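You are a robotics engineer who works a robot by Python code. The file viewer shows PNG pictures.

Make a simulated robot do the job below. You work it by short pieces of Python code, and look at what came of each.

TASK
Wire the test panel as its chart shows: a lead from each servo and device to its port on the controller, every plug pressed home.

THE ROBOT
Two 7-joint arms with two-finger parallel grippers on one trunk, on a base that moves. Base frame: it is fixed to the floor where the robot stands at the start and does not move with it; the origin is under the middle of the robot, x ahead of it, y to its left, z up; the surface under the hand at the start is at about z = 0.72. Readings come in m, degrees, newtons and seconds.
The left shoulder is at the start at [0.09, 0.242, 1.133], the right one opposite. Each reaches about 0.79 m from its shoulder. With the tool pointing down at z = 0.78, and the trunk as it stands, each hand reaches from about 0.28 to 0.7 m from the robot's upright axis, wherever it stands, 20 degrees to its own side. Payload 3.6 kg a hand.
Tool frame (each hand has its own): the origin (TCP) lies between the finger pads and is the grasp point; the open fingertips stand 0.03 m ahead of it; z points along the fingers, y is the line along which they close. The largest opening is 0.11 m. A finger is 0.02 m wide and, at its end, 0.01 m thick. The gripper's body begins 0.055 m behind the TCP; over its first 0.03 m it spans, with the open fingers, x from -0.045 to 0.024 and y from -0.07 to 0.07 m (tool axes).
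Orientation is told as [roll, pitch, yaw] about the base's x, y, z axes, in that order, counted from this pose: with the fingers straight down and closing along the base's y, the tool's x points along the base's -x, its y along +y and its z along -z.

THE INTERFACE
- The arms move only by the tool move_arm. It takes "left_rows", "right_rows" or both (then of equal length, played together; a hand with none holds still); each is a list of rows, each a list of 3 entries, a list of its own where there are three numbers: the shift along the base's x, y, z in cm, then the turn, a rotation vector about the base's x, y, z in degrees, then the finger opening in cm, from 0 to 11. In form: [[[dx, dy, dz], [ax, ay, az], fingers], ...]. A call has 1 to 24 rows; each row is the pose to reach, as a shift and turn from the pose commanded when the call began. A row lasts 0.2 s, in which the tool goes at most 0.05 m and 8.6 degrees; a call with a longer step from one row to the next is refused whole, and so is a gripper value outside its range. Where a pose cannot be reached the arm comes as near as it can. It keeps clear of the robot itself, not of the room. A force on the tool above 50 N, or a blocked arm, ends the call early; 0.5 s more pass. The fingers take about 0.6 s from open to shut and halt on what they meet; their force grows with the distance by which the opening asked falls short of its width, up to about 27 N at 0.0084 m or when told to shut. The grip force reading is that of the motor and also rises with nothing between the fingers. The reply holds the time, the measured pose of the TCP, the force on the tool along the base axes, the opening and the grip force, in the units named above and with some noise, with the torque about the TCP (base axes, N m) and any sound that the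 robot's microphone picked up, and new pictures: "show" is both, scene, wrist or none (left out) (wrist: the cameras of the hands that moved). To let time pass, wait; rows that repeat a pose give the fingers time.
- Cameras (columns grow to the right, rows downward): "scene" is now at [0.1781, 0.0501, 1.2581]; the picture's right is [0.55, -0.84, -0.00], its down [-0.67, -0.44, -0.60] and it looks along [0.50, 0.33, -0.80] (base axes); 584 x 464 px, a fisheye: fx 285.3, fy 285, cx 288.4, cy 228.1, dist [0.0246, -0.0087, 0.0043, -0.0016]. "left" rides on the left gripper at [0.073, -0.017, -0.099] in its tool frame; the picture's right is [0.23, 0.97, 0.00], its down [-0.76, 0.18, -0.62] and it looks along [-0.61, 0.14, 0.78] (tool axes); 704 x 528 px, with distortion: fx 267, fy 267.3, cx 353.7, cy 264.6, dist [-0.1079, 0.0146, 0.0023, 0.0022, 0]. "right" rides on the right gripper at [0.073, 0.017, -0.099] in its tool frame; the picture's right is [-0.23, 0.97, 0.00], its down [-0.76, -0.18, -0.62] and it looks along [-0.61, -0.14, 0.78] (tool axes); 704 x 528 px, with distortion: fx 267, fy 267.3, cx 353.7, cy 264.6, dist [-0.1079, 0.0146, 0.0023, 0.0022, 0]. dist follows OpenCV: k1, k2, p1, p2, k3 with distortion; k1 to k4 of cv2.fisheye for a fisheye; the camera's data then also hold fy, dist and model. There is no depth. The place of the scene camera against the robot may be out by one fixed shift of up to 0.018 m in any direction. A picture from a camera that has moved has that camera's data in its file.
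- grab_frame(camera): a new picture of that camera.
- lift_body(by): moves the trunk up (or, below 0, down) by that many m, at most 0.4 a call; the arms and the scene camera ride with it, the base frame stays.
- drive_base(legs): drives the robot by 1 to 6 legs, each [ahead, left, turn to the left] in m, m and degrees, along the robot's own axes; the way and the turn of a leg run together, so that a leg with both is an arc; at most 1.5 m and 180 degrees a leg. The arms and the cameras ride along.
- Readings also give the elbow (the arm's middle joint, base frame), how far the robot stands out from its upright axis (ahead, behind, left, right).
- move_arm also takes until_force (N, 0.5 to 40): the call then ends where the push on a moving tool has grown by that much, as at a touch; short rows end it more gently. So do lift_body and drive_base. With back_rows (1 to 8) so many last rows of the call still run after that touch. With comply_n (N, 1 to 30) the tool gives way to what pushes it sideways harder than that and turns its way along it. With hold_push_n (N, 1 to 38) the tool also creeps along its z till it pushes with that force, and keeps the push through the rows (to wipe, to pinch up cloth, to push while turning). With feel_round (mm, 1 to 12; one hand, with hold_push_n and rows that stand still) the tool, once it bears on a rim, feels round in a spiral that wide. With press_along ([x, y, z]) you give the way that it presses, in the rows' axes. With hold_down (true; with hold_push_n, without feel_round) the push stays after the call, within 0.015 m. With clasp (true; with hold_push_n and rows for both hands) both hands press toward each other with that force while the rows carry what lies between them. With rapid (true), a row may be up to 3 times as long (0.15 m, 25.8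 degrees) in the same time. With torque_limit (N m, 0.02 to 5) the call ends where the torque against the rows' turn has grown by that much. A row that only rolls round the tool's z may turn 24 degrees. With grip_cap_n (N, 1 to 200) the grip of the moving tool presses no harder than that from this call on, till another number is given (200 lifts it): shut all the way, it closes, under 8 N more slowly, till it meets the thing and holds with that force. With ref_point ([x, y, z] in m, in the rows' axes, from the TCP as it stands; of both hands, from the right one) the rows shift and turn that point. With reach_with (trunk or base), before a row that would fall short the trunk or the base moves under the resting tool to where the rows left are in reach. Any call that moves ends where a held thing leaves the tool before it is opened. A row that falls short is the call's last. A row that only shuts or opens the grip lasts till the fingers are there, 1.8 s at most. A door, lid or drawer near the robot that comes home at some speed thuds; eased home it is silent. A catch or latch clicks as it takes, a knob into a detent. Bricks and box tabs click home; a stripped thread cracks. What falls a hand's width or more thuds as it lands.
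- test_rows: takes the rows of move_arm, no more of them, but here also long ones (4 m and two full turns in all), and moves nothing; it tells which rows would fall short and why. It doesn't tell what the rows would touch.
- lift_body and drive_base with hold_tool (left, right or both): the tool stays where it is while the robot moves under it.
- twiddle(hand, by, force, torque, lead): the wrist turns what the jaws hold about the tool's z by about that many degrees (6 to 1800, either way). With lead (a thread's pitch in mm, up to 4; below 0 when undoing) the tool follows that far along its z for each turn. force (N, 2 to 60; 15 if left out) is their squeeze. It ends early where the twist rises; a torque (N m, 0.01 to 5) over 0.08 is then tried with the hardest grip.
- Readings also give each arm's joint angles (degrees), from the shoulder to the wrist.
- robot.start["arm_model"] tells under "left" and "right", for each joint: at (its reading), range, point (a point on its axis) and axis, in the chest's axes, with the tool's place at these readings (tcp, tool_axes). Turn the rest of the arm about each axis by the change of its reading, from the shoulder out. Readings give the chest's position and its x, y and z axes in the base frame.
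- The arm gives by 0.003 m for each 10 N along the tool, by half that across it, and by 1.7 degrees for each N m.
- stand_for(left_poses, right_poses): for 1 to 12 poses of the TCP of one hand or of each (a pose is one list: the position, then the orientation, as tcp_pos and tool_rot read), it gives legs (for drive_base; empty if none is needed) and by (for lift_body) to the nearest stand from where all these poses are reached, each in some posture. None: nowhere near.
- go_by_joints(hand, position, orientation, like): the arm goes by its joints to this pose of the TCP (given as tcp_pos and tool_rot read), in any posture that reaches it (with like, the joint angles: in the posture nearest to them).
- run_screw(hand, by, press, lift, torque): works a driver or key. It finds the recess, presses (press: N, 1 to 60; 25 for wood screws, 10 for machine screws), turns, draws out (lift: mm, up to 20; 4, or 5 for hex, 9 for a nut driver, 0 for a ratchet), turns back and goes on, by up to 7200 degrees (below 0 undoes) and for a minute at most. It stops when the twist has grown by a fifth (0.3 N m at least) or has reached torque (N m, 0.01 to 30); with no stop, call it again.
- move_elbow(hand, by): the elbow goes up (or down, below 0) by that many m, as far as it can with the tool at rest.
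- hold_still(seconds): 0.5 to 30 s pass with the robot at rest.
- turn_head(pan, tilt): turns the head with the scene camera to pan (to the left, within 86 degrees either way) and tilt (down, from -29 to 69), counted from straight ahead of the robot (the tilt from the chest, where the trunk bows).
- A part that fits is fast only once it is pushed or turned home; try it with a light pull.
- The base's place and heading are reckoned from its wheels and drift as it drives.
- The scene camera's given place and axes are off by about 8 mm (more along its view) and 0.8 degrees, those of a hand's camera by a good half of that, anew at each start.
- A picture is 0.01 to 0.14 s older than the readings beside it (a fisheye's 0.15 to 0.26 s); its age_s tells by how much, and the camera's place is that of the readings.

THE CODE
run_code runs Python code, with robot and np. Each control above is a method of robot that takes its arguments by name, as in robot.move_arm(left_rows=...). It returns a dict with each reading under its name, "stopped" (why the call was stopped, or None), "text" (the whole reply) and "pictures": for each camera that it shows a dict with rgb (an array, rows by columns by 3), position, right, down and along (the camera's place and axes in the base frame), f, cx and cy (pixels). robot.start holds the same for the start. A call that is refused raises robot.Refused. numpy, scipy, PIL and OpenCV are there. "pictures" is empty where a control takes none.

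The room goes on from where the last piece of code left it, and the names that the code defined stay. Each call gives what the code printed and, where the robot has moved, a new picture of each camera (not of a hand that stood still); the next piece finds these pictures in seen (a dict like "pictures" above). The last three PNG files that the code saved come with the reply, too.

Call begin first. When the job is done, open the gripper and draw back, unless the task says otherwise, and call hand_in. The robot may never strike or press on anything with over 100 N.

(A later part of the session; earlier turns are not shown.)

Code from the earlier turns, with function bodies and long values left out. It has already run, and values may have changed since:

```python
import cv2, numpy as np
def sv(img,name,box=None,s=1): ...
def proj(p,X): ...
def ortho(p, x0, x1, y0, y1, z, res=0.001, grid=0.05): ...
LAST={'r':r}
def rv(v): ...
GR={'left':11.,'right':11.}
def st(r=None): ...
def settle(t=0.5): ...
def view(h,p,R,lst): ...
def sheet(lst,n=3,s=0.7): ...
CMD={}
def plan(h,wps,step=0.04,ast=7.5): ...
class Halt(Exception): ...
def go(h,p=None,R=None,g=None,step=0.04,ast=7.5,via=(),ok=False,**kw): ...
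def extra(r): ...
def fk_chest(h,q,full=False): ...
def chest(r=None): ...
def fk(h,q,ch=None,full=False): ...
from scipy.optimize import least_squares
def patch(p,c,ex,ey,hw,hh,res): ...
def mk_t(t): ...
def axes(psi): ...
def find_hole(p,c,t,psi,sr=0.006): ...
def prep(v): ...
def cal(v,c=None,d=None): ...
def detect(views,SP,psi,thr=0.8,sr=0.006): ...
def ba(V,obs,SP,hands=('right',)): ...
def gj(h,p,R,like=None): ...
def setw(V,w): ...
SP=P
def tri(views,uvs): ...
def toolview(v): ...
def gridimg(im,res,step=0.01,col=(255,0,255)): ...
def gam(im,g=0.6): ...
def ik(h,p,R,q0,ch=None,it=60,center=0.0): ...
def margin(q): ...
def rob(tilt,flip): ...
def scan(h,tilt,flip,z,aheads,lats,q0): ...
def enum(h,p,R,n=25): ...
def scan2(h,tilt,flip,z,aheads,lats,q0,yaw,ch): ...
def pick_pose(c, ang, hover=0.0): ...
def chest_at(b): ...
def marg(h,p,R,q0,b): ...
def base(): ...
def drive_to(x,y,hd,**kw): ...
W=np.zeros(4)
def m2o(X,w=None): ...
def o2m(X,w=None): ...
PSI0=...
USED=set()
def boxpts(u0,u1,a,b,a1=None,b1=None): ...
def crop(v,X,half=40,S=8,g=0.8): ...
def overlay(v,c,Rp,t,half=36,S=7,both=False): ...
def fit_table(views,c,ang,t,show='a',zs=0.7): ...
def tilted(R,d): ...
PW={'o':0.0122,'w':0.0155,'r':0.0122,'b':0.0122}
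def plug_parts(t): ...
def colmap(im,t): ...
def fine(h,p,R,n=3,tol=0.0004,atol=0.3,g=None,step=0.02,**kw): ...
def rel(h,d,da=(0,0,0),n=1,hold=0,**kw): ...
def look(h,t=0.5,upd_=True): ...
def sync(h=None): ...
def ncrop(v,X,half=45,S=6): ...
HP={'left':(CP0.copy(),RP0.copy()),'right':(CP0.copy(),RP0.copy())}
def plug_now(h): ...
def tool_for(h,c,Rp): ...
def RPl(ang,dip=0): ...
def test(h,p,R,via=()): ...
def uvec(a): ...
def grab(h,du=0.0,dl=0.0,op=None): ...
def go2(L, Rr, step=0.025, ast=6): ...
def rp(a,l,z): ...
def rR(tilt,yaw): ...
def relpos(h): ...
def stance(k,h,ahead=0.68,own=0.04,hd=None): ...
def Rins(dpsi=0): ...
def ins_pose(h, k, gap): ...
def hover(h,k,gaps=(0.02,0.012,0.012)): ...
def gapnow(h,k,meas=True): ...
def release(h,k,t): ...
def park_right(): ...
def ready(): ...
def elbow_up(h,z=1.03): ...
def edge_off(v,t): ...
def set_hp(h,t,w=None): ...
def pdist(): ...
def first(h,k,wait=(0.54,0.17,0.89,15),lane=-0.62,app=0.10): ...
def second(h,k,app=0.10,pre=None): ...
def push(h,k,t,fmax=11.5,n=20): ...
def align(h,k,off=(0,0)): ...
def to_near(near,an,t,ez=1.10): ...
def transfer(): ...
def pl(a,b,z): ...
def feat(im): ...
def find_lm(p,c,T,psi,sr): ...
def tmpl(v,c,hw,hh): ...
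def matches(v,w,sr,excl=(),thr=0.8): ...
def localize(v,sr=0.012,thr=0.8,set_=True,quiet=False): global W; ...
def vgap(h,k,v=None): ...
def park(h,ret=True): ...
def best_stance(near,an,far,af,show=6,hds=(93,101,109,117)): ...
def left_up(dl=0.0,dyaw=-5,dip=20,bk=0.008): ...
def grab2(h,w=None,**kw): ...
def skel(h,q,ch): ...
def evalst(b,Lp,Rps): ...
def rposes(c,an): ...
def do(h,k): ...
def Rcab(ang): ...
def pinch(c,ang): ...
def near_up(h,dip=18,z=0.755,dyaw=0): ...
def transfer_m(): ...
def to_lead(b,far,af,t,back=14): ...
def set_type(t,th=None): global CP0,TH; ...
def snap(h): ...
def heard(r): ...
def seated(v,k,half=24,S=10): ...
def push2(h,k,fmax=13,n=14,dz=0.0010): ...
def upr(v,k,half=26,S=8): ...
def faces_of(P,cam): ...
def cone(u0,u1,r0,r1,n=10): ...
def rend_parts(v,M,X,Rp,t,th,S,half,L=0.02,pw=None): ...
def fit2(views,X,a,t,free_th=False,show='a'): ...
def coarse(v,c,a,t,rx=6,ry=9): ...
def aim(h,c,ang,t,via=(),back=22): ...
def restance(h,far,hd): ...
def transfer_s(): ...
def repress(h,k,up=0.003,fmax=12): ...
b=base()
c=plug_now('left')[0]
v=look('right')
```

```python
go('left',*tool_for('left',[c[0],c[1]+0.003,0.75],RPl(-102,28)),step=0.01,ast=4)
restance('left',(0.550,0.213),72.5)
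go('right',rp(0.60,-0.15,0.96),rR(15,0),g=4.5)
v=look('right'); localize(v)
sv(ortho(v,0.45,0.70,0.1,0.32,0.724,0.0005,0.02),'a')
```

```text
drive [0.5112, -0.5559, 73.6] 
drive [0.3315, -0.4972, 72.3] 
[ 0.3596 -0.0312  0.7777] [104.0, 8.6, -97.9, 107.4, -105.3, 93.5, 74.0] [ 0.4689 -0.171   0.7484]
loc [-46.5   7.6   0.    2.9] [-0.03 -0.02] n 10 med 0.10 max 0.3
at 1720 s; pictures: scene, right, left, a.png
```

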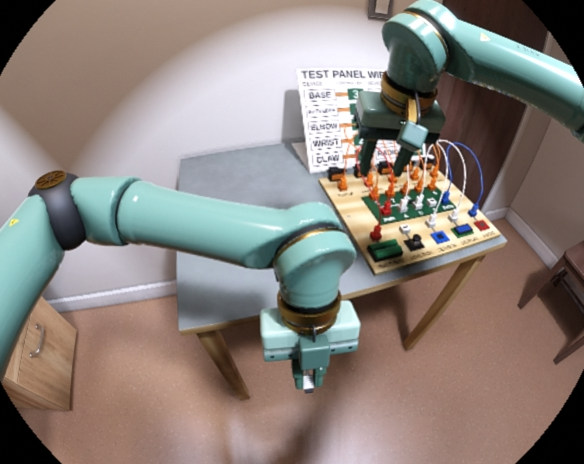

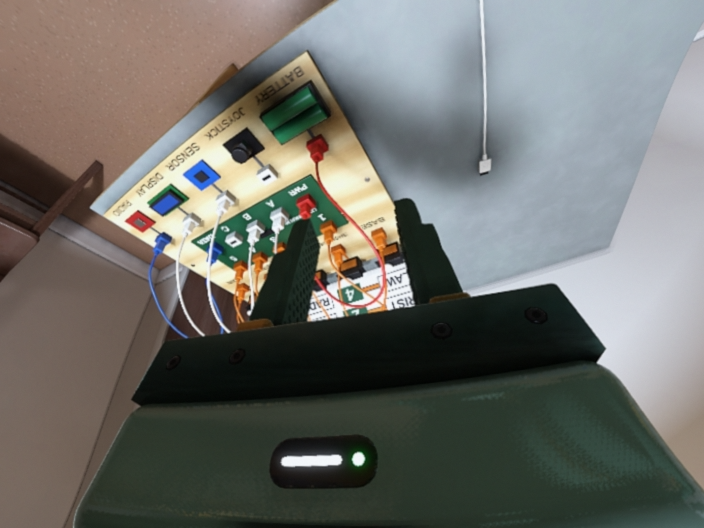

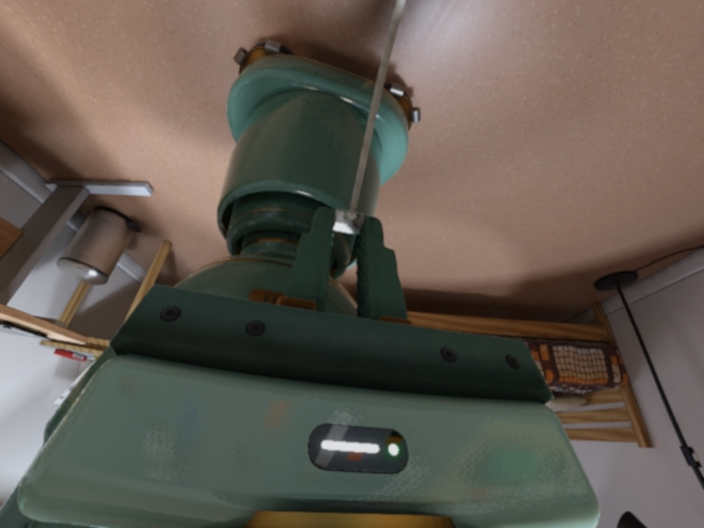

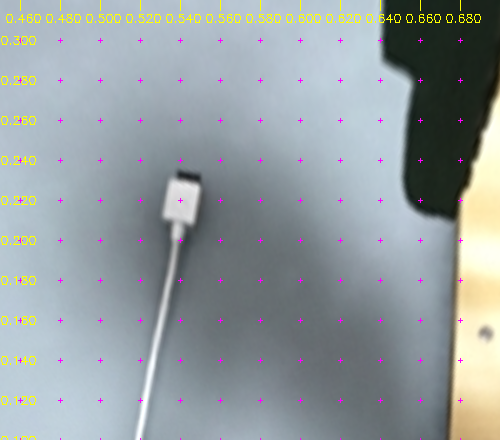

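```python
X,a=aim('right',np.array([0.5405,0.217]),81.5,'w',via=[(rp(0.68,-0.04,0.92),rR(25,3))],back=14)
```

```text
fit2 [0.541  0.2165 0.7239] ang 78.4 th 0.0080 res 0.041 [ 0.4833  0.9507 -0.1302 -1.0281]
fit2 [0.5403 0.2158 0.724 ] ang 78.2 th 0.0080 res 0.104 [-0.7249 -0.6654 -0.0095 -0.0732]
[105.5, 4.6, -110.5, 70.0, -155.0, 63.0, -110.9]
at 1725 s; pictures: scene, right, a.png
```

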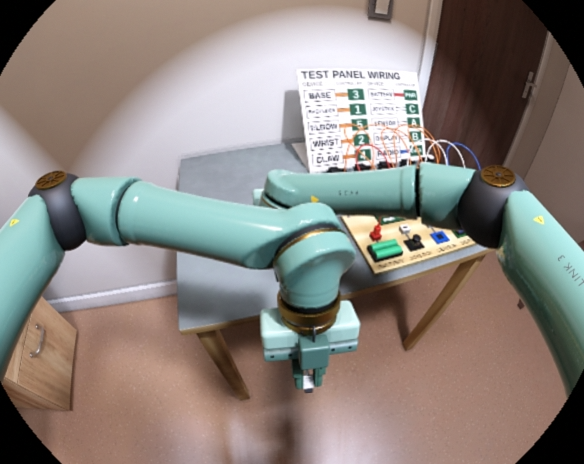

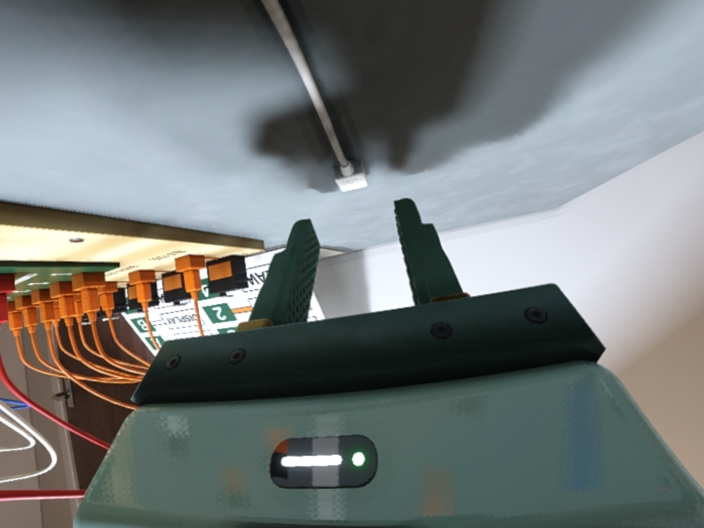

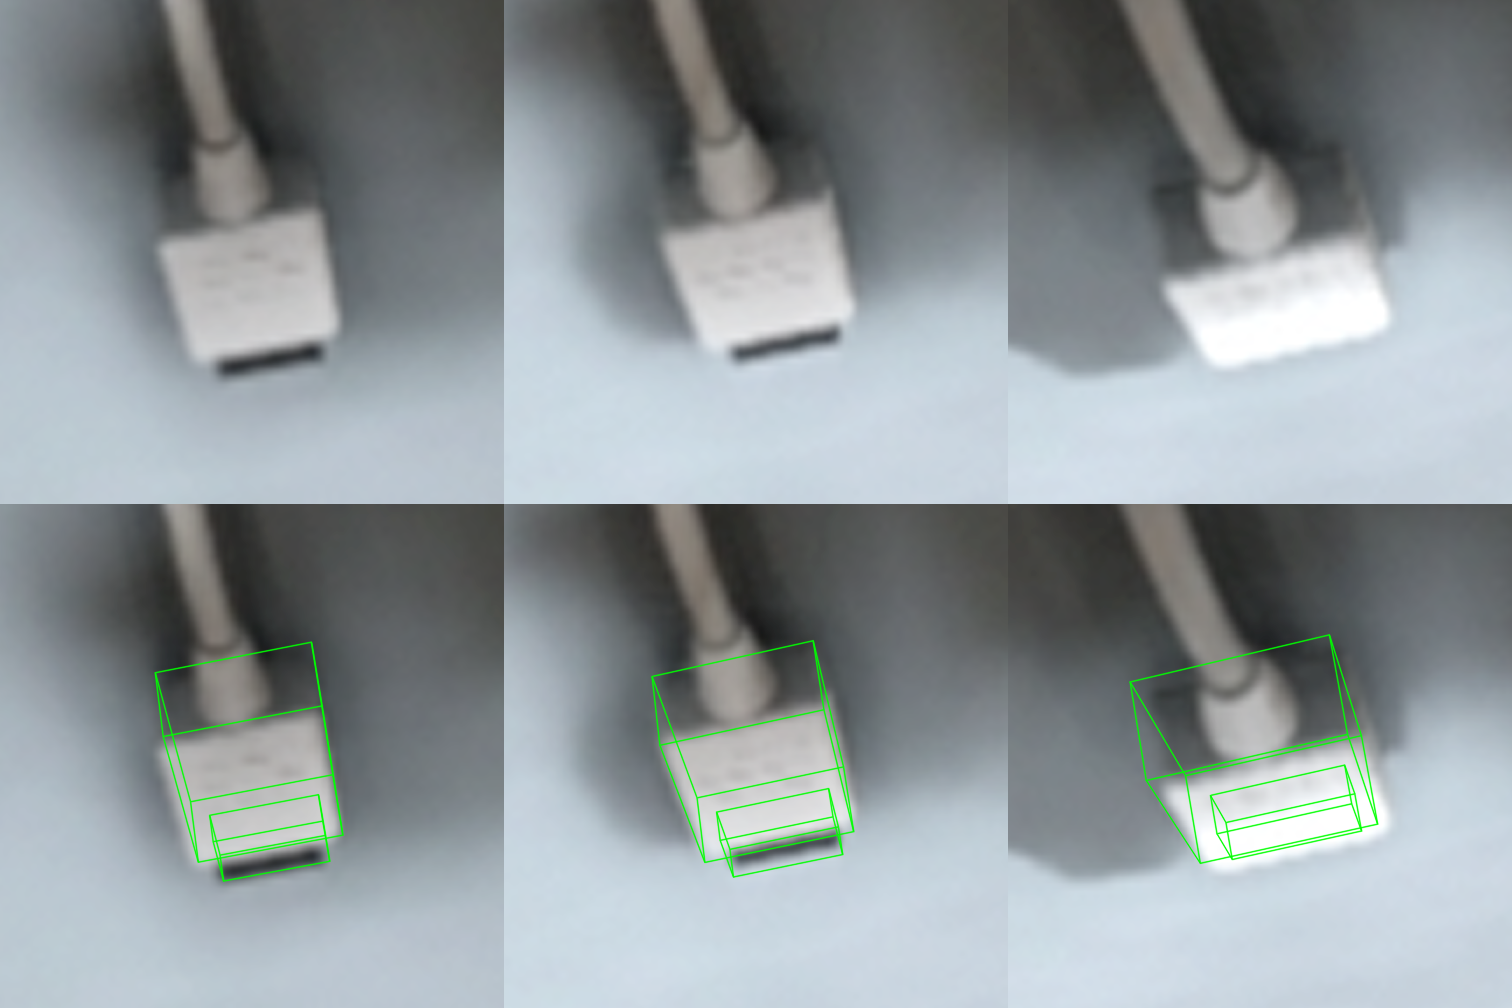

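```python
grab2('right',du=-0.0007,dl=0.0005)
```

```text
STOPPED: stopped in row 7 (right hand): the force on the tool changed by as much as was asked; the commanded pose now lies on the row's line, as far along as the tool got
touch dz 1.3 mm [-0.09, 0.07, -0.32]
gap 0.015 26.6 [-0.7, 0.3, 0.0]
[ 0.6  -0.05 -0.15  0.  ]
hp right [np.float64(-0.15), np.float64(0.0)] -0.025
at 1733 s; pictures: scene, right, b.png
```

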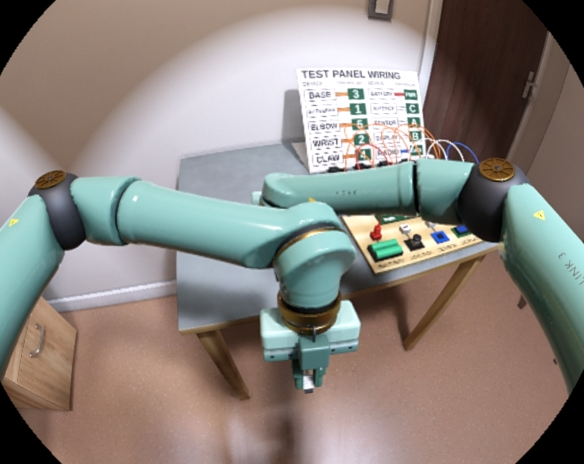

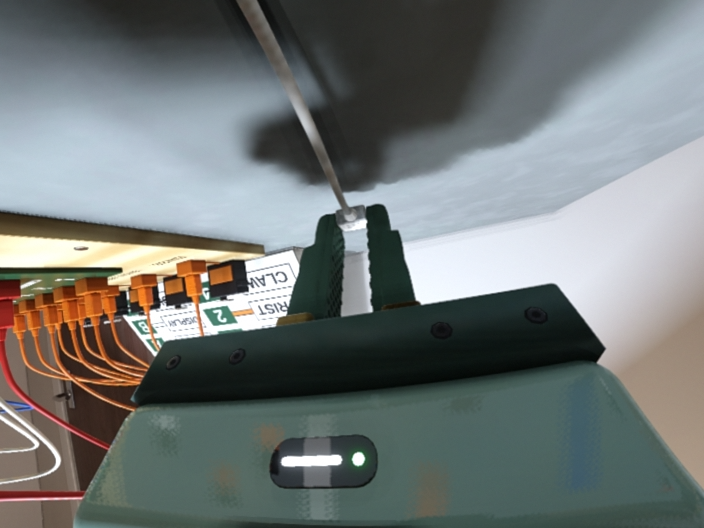

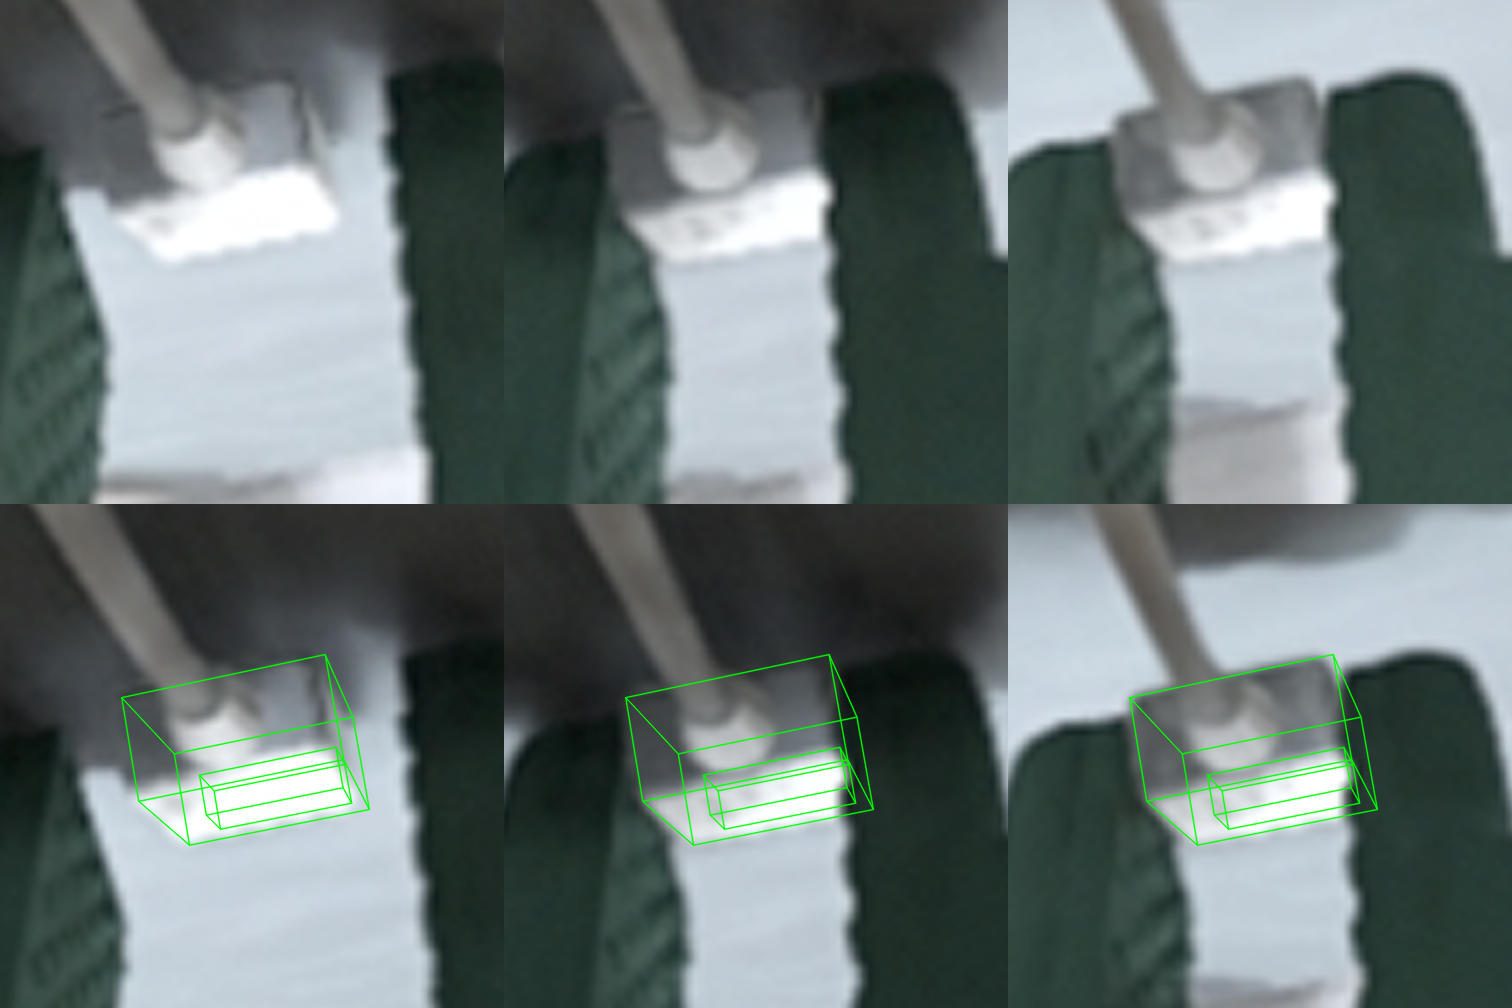

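```python
set_hp('right','w',-0.15)
transfer_m()
h='right';k='C'
x,y,hd=stance(k,h,0.69,0.04); d=uvec(hd)
back=max(0,(y-m2o([x,-0.66,0])[1])/d[1])
go2([(rp(0.52,0.17,0.90),rR(15,180))],[(rp(0.56,-0.06,0.92),rR(25,180))])
drive_to(x-d[0]*back,y-d[1]*back,hd)
go2([(rp(0.50,0.16,0.90),rR(15,180))],[(rp(0.53,-0.05,0.92),rR(30,180))])
drive_to(x,y,hd)
localize(look(h))
p,R=ins_pose(h,k,0.03)
go2([(rp(0.52,0.15,0.89),rR(15,180))],[(p-0.10*d+[0,0,0.10],R)]); localize(look(h),0.006)
print(pdist())
```

```text
hp right [np.float64(-0.15), np.float64(0.0)] -0.15
drive [0.8475, -0.6384, 87.8] 
drive [0.8496, -0.571, 87.5] 
loc [-45.7   8.5  -0.2   2.8] [0.08 0.01] n 14 med 0.06 max 0.3
loc [-45.    6.5   0.1   2.8] [-0.07  0.01] n 20 med 0.10 max 0.5
0.20689845306365465
at 1760 s; pictures: scene, right, left
```

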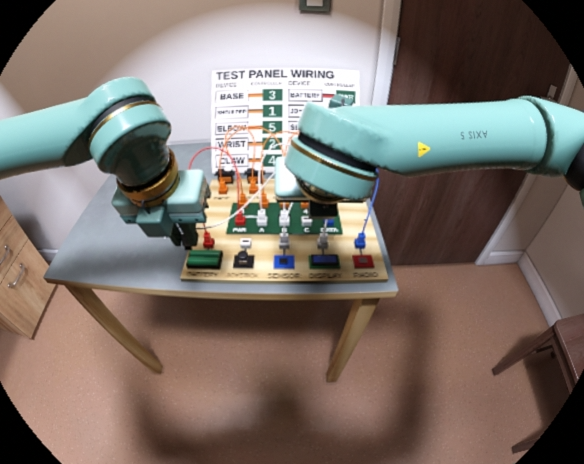

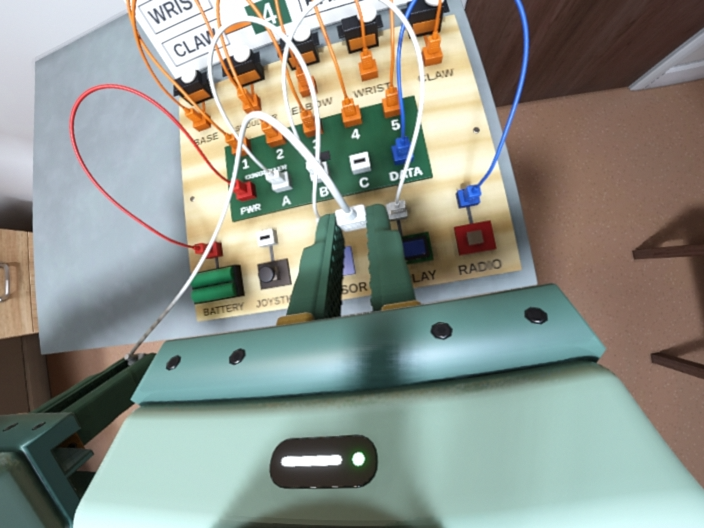

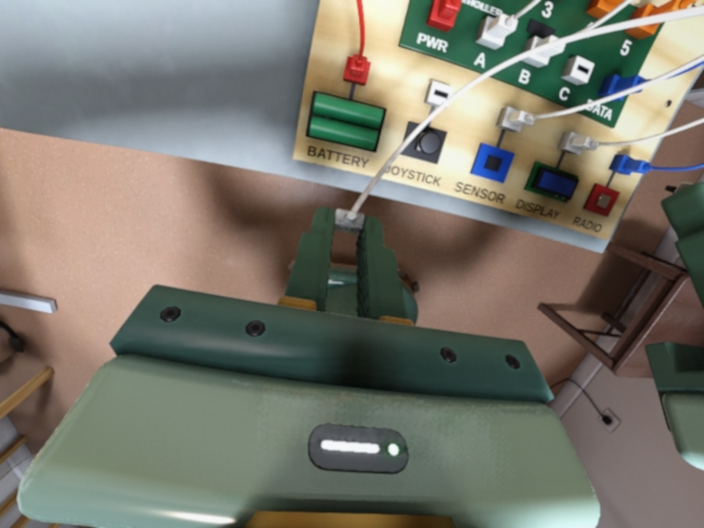

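```python
p,R=ins_pose(h,k,0.03); ims=[]
for s in (0.06,0.03,0.0):
    go(h,p-s*d+[0,0,s],R,step=0.008,until_force=3); v=look(h); localize(v,0.005); print(s,LAST['r'][h+'_mean force'],pdist()); ims.append(v['rgb'][:380])
    p,R=ins_pose(h,k,0.03)
sv(np.vstack(ims[:2]),'b')
sv(overlay(toolview(v),*HP[h],'w',both=True),'a'); print(edge_off(v,'w'))
v=snap('left'); sv(v,'c')
```

```text
loc [-45.6   9.1  -0.1   2.9] [0.11 0.01] n 18 med 0.09 max 0.4
0.06 [0.25, 0.12, -0.18] 0.22134033259918393
loc [-44.5   8.3   0.3   2.9] [0.14 0.  ] n 18 med 0.13 max 0.4
0.03 [0.09, 0.32, 0.37] 0.24082057230251766
loc [-45.1   7.9  -0.5   2.9] [ 0.17 -0.01] n 15 med 0.17 max 0.6
0.0 [0.4, 0.25, -0.3] 0.2656987354479535
[np.float64(-0.7), np.float64(0.45)]
at 1769 s; pictures: scene, right, b.png, a.png, c.png
```

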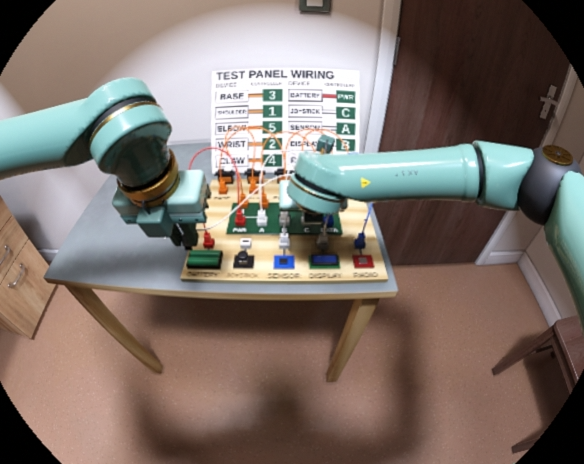

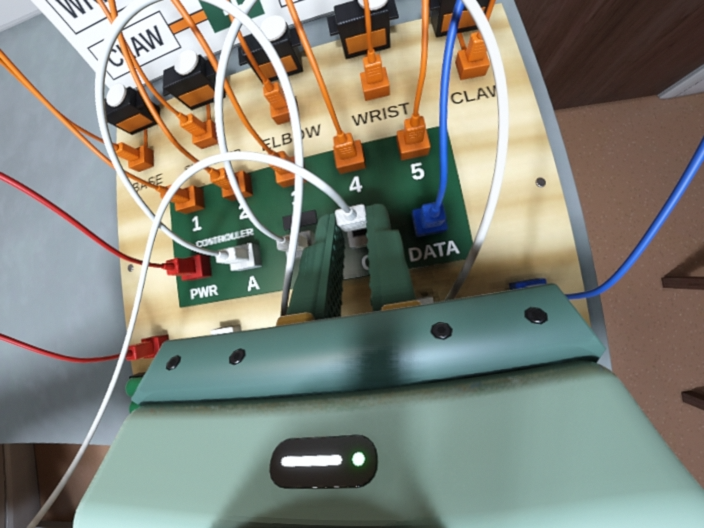

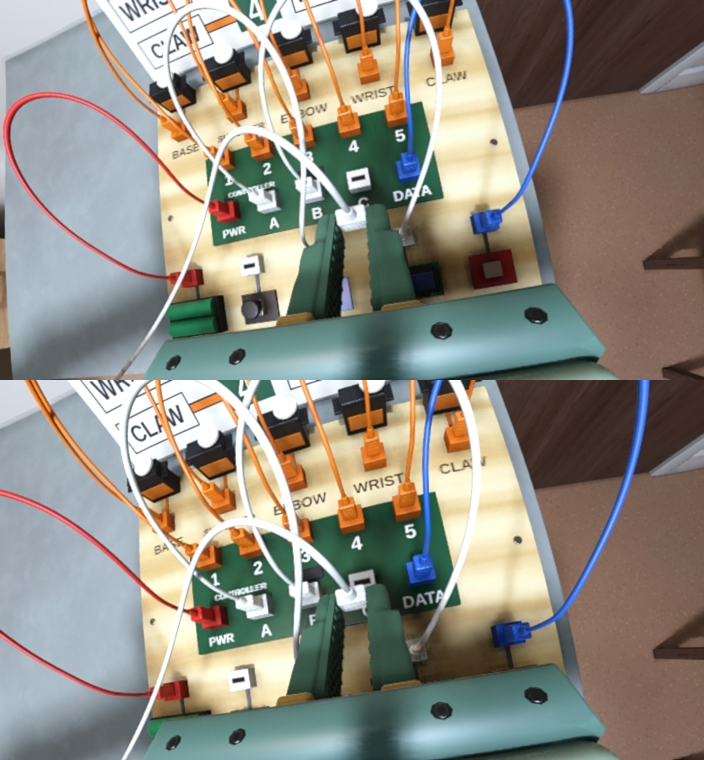

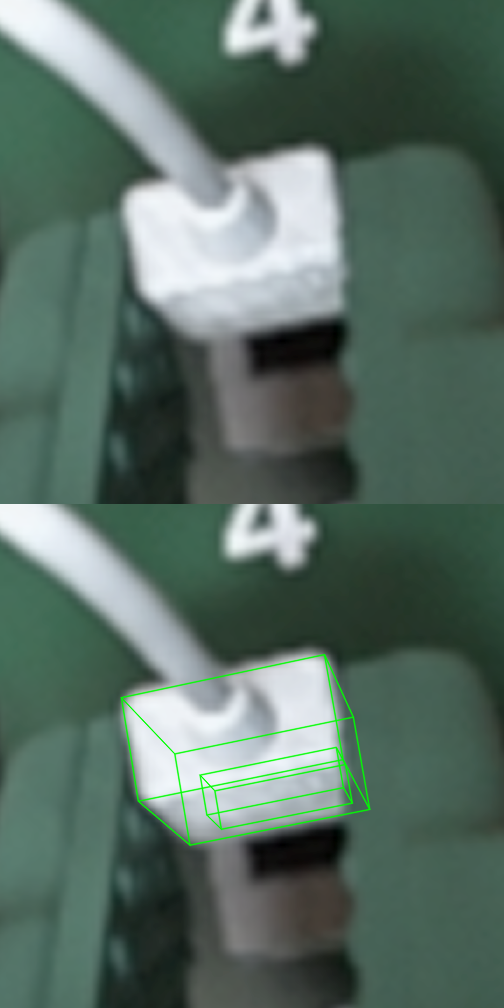

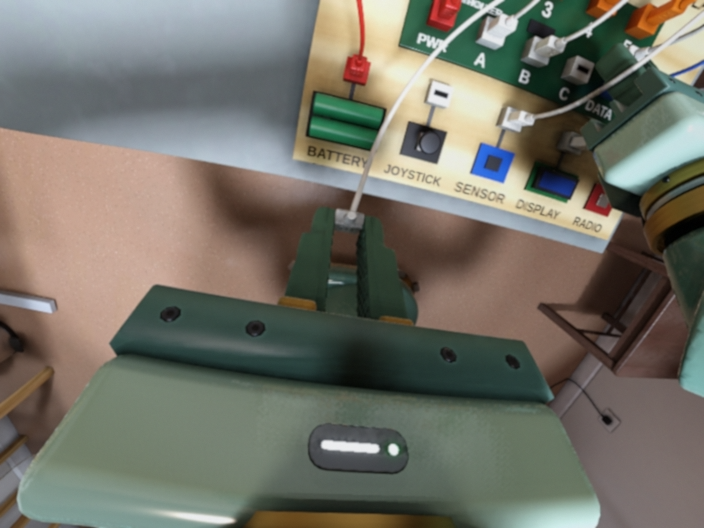

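```python
align('right','C'); ok=push('right','C','w',fmax=11.5)
```

```text
loc [-45.2   7.9  -0.1   2.9] [ 0.06 -0.28] n 14 med 0.13 max 0.5
vgap [-0.7  0.9 10.1] 12
vgap [0.4 0.1 9.5] 13
vgap [0.4 0.1 9.5] 13
vgap [-0.9  0.4 10. ] 14
STOPPED: stopped in row 8 (right hand): the force on the tool changed by as much as was asked; the commanded pose now lies on the row's line, as far along as the tool got
touch [0.6  1.69 0.31] [-0.3 -0.5  6.4] []
3.6N@6.3 3.9N@5.5 4.8N@5.1 4.9N@4.9 5.2N@4.4 6.3N@4.1 3.8N@0.3* 4.9N@0.2 8.9N@0.2 11.2N@0.2 13.3N@0.1
ok True ['heard: snap'] [ 1.27 -1.41 13.29] [-0.2 -0.6  0.1]
at 1788 s; pictures: scene, right, a.png
```

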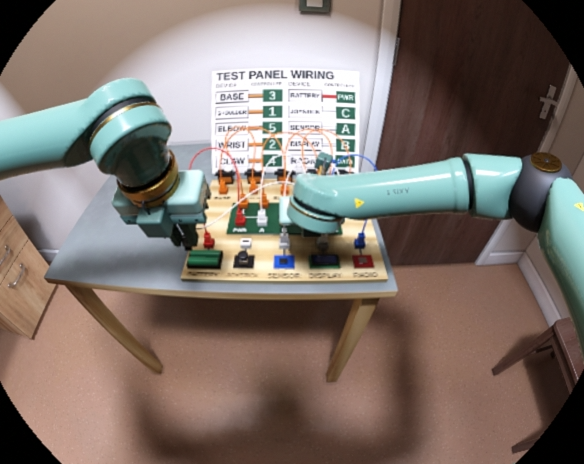

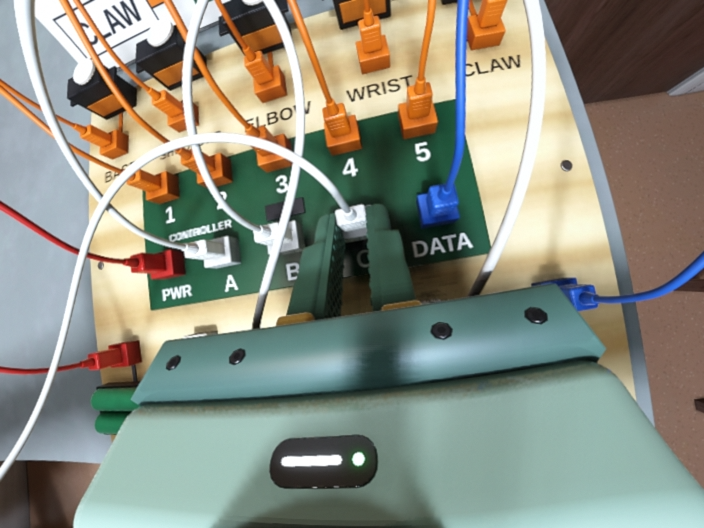

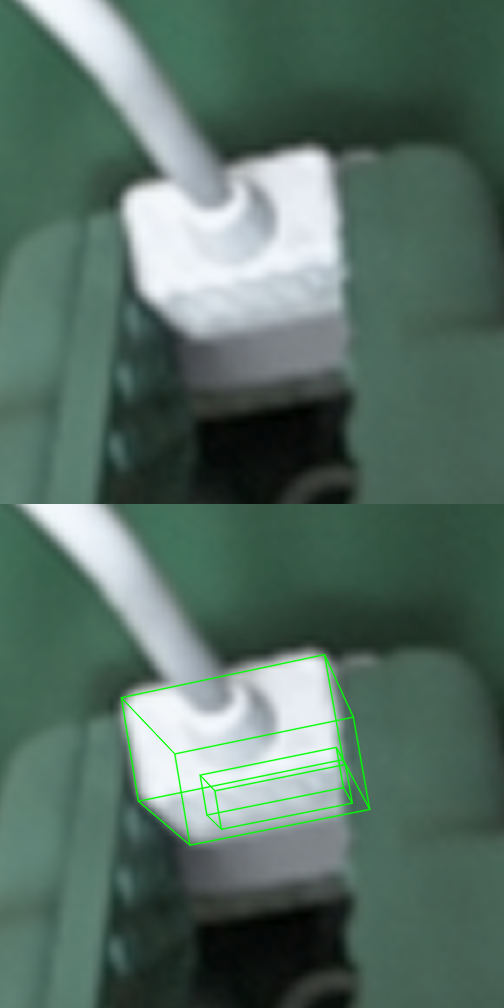

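```python
repress('right','C',fmax=11)
def release2(h,k,t,back=(0.012,0.04,0.07,0.11)):
    for i in range(3):
        F=np.array(settle()[h+'_mean force'])
        if F[2]<2.5: break
        r=rel(h,np.r_[F[:2]*0.0001,(F[2]-1)*0.00033],hold=3)
    GR[h]=round(PW[t]*100+0.9,1); r=rel(h,[0,0,0],hold=3); print('open',r[h+'_finger_gap'],r[h+'_mean force'])
    USED.add(k); settle(); sync(h)
    z=CMD[h][1][:,2]; p0=CMD[h][0].copy()
    for s in back:
        go(h,p0-s*z+[0,0,0.003],step=0.008,until_force=2.5); r=settle(); print(s,r[h+'_mean force'],heard(r))
release2('right','C','w')
```

```text
regrip 0.0151 [0.31 0.09 0.09] [-0.3 -0.7  3. ] []
1.9N@3.0 6.6N@3.0 8.2N@3.0 8.2N@3.0 12.1N@3.0 [ 1.43 -1.19 12.14]
open 0.0253 [-0.84, -0.27, 0.36]
0.012 [0.11, -0.04, 0.11] []
0.04 [-0.51, 0.08, -0.15] []
0.07 [-0.17, -0.16, -0.04] []
0.11 [0.04, 0.05, -0.36] []
at 1815 s; pictures: scene, right
```

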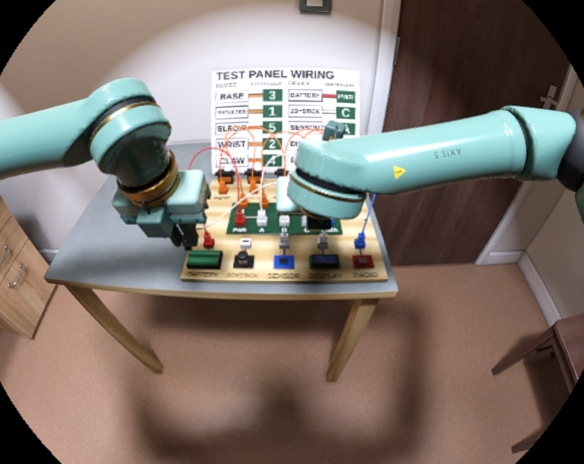

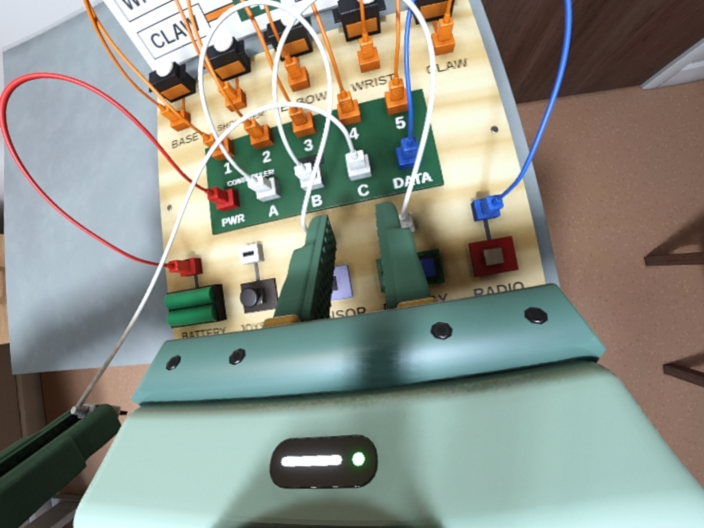

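```python
go('right',CMD['right'][0]-0.04*d+[0,0,0.03],step=0.015,until_force=3)
park('right',ret=False)
second('left','JOYSTICK',pre=(0.55,0.07,0.88,25))
print(edge_off(snap('left'),'w'))
```

```text
drive [0.8013, -0.624, 87.6] 
loc [-45.3   8.6   0.1   2.8] [-0.03  0.09] n 7 med 0.06 max 0.2
loc [-46.3  10.1   0.3   3. ] [-0.09  0.08] n 16 med 0.08 max 0.3
loc [-45.3   8.6   0.1   2.7] [-0.01 -0.01] n 15 med 0.10 max 0.5
[114.3, 14.6, -110.8, 91.8, -152.3, 77.6, 71.2] [-0.1, -0.31, -0.06]
[np.float64(-0.35), np.float64(1.25)]
at 1828 s; pictures: scene, right, left, a.png
```

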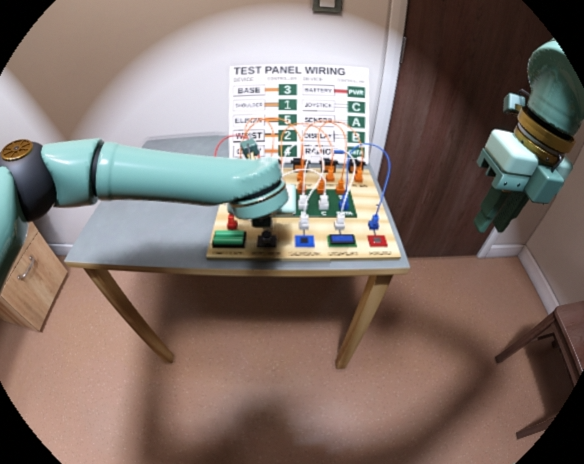

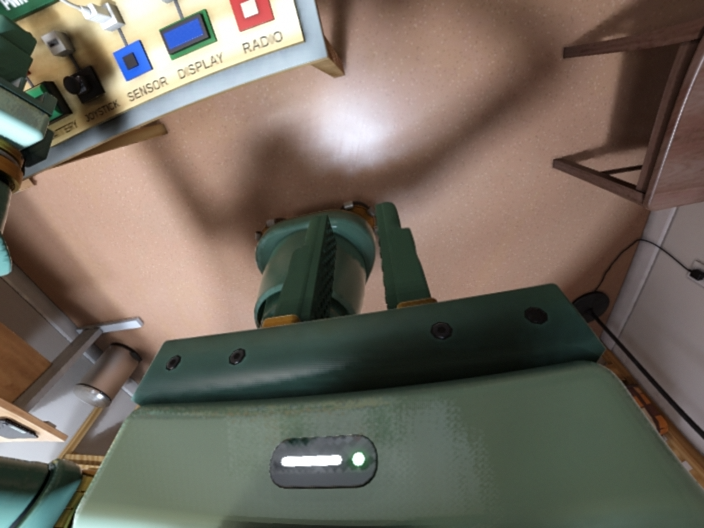

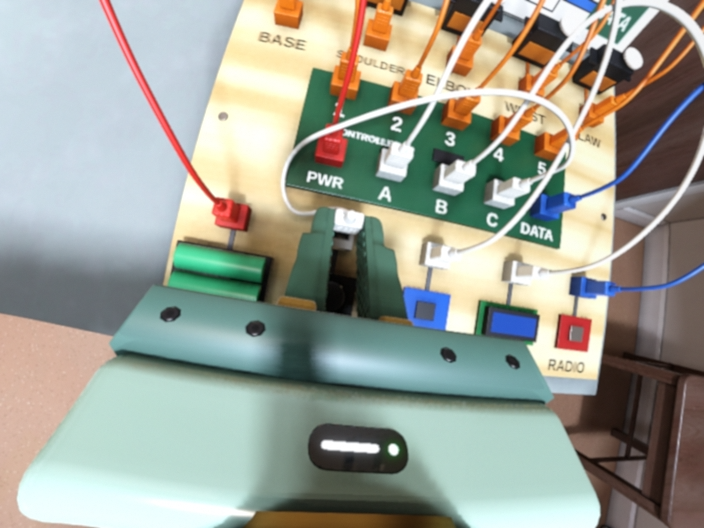

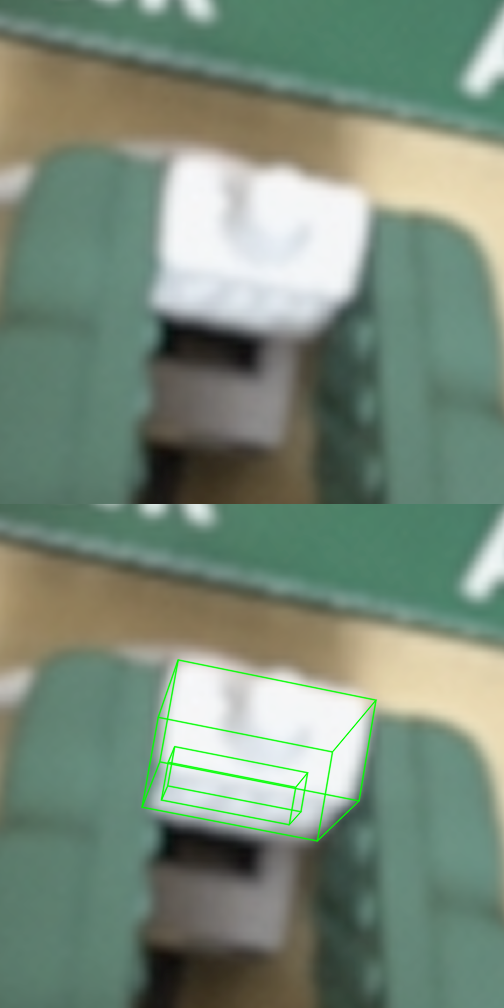

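```python
go('right',rp(0.52,-0.19,0.93),rv([0,0,25])@rR(35,180),step=0.025)
v=look('right'); c=plug_now('left')[0]
sv(crop(v,c,120,4)[0],'a'); print(c,v['position'])
```

```text
[0.7956 0.0676 0.7861] [ 1.0277 -0.1024  1.0548]
at 1830 s; pictures: scene, right, a.png
```

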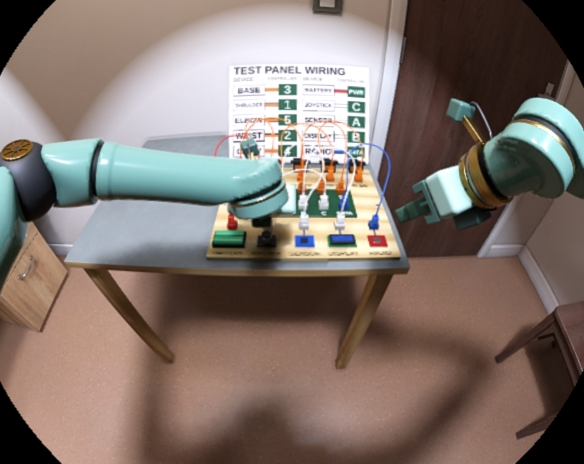

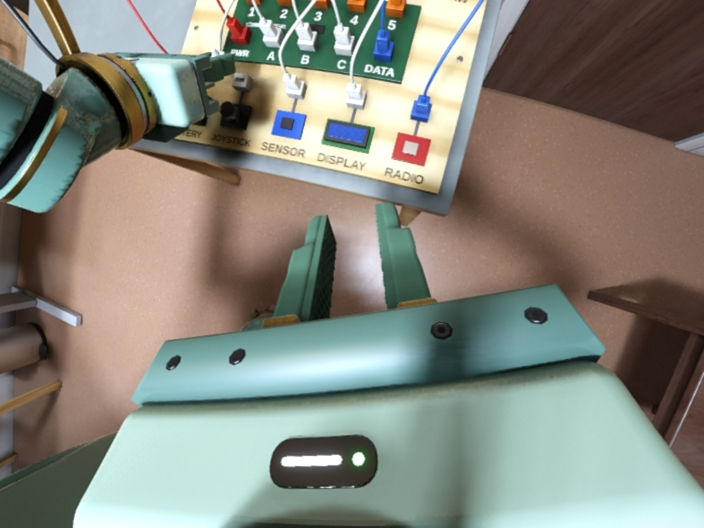

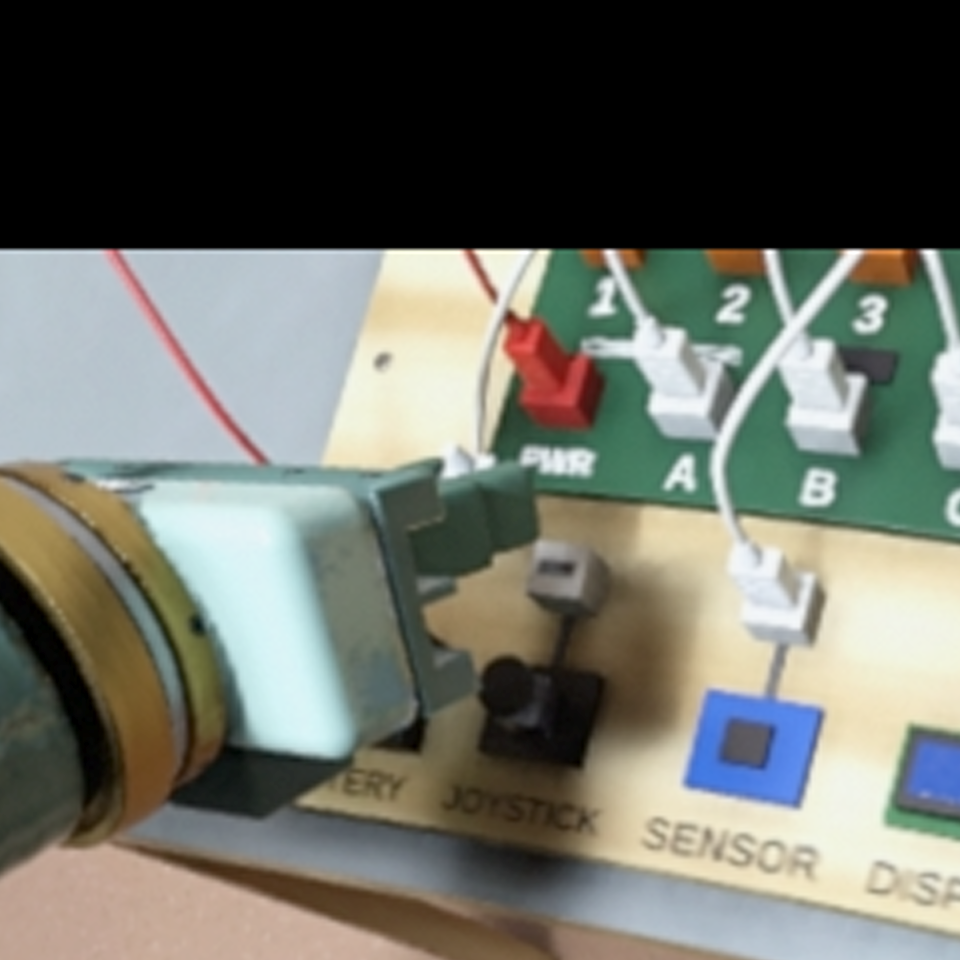

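```python
vl=look('left'); vr=v
def ray(v,uv):
    f=lambda x: proj(v,v['position']+np.array(v['along'])+x[0]*np.array(v['right'])+x[1]*np.array(v['down']))-np.array(uv)
    x=least_squares(f,[(uv[0]-v['cx'])/v['f'],(uv[1]-v['cy'])/v['f']]).x
    d=np.array(v['along'])+x[0]*np.array(v['right'])+x[1]*np.array(v['down']); return d/np.linalg.norm(d)
im,M=crop(vr,c+[0,0.02,0],60,8)
cols=[(255,0,0),(0,200,0),(0,0,255),(255,0,255),(0,200,200)]
for uv,col in zip([(312,213),(292,208),(285,190),(292,160),(310,138)],cols):
    dr=ray(vl,uv)
    for z in np.arange(0.74,0.85,0.01):
        P=vl['position']+dr*(z-vl['position'][2])/dr[2]; q=proj(vr,P)@M[:,:2].T+M[:,2]
        cv2.circle(im,tuple(np.int32(q)),3,col,-1); cv2.putText(im,'%d'%round(z*100),(int(q[0])+4,int(q[1])),0,0.4,col,1)
    P=vl['position']+dr*(0.77-vl['position'][2])/dr[2]; print(uv,rv([0,0,-PSI0-W[3]])@(P-m2o(SP['JOYSTICK']))*1000)
sv(im,'a'); sv(vl['rgb'],'b',(250,80,450,260),5)
```

```text
(312, 213) [-20.8784   5.8507  25.2865]
(292, 208) [-33.5697   6.4834  25.2865]
(285, 190) [-40.0589  16.847   25.2865]
(292, 160) [-39.8031  36.9676  25.2865]
(310, 138) [-31.7229  54.1937  25.2865]
at 1831 s; pictures: scene, a.png, b.png
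```

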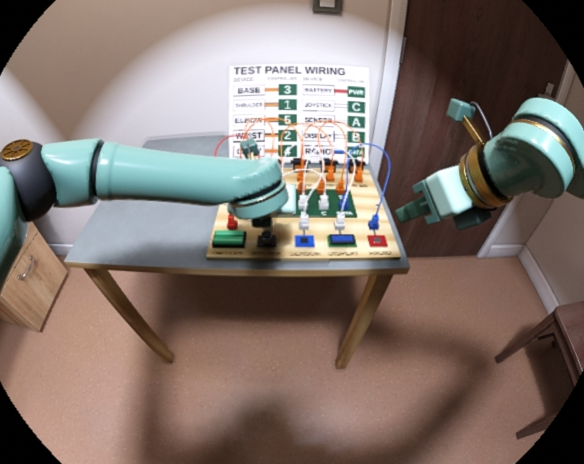

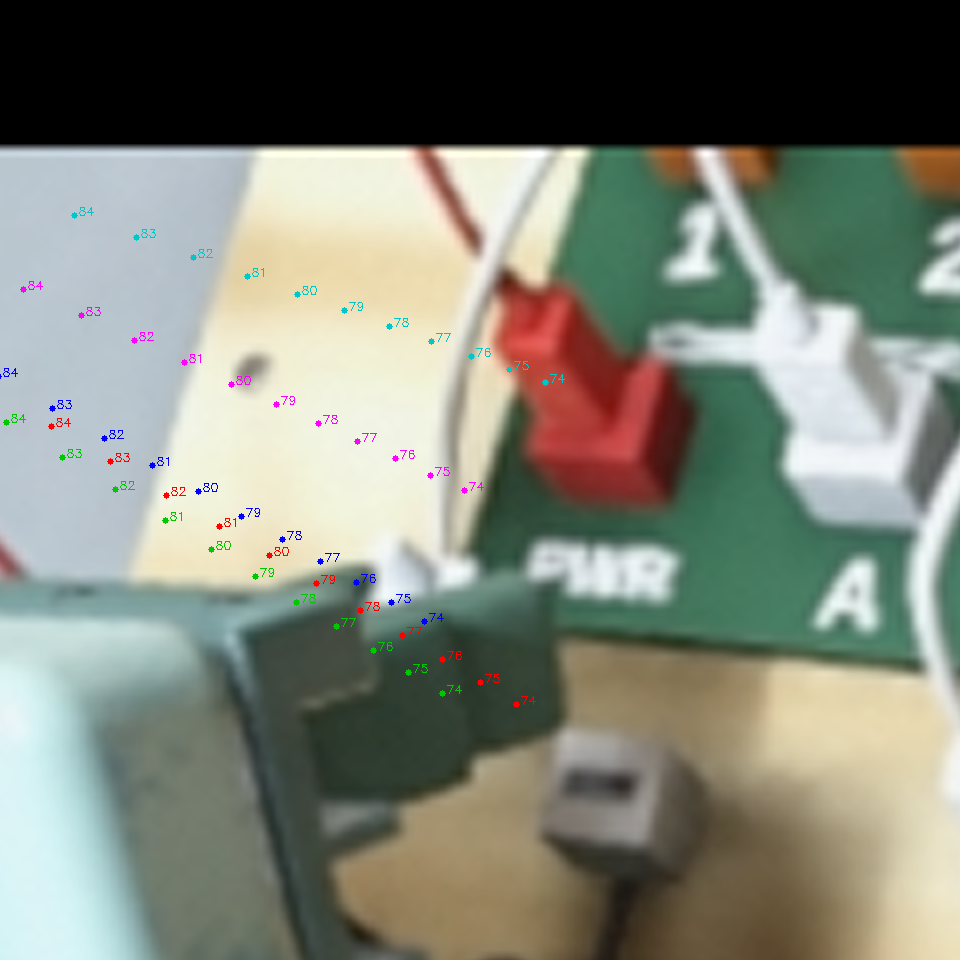

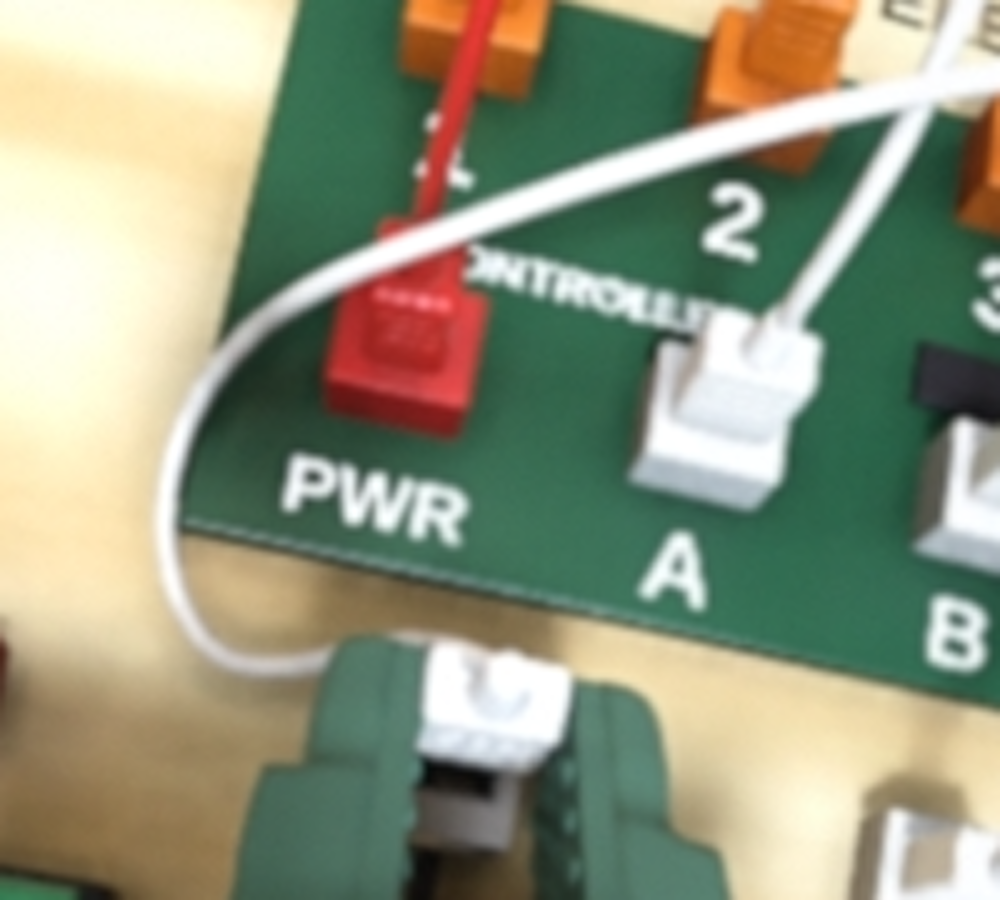

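```python
park('right',ret=False)
h='left';k='JOYSTICK'; d=uvec(base()[2]); l=np.cross([0,0,1],d)
p,R=ins_pose(h,k,0.03); Cb=m2o(SP['C'])+[0,0,0.027]
print(test(h,p-0.20*d+0.03*l+[0,0,-0.02],R))
ims=[]
for bk,lf,dz in ((0.05,0.0,0.012),(0.11,0.015,0.012),(0.16,0.03,0.0),(0.195,0.04,-0.02)):
    go(h,p-bk*d+lf*l+[0,0,dz],R,step=0.008,until_force=2.5); v=look(h); ims.append(v['rgb'][:300,100:])
    print(np.linalg.norm(plug_now(h)[0]+[0,0,0.017]-Cb),LAST['r'][h+'_mean force'])
sv(np.vstack([np.hstack(ims[:2]),np.hstack(ims[2:])]),'a')
```

```text
every row is in reach
0.17263312265122333 [-0.12, -0.06, -0.07]
0.2259206480216736 [0.12, -0.06, 0.35]
0.2716969569781979 [0.3, 0.09, -0.19]
0.30580411832838217 [0.02, -0.37, 0.01]
at 1846 s; pictures: scene, right, left, a.png
```

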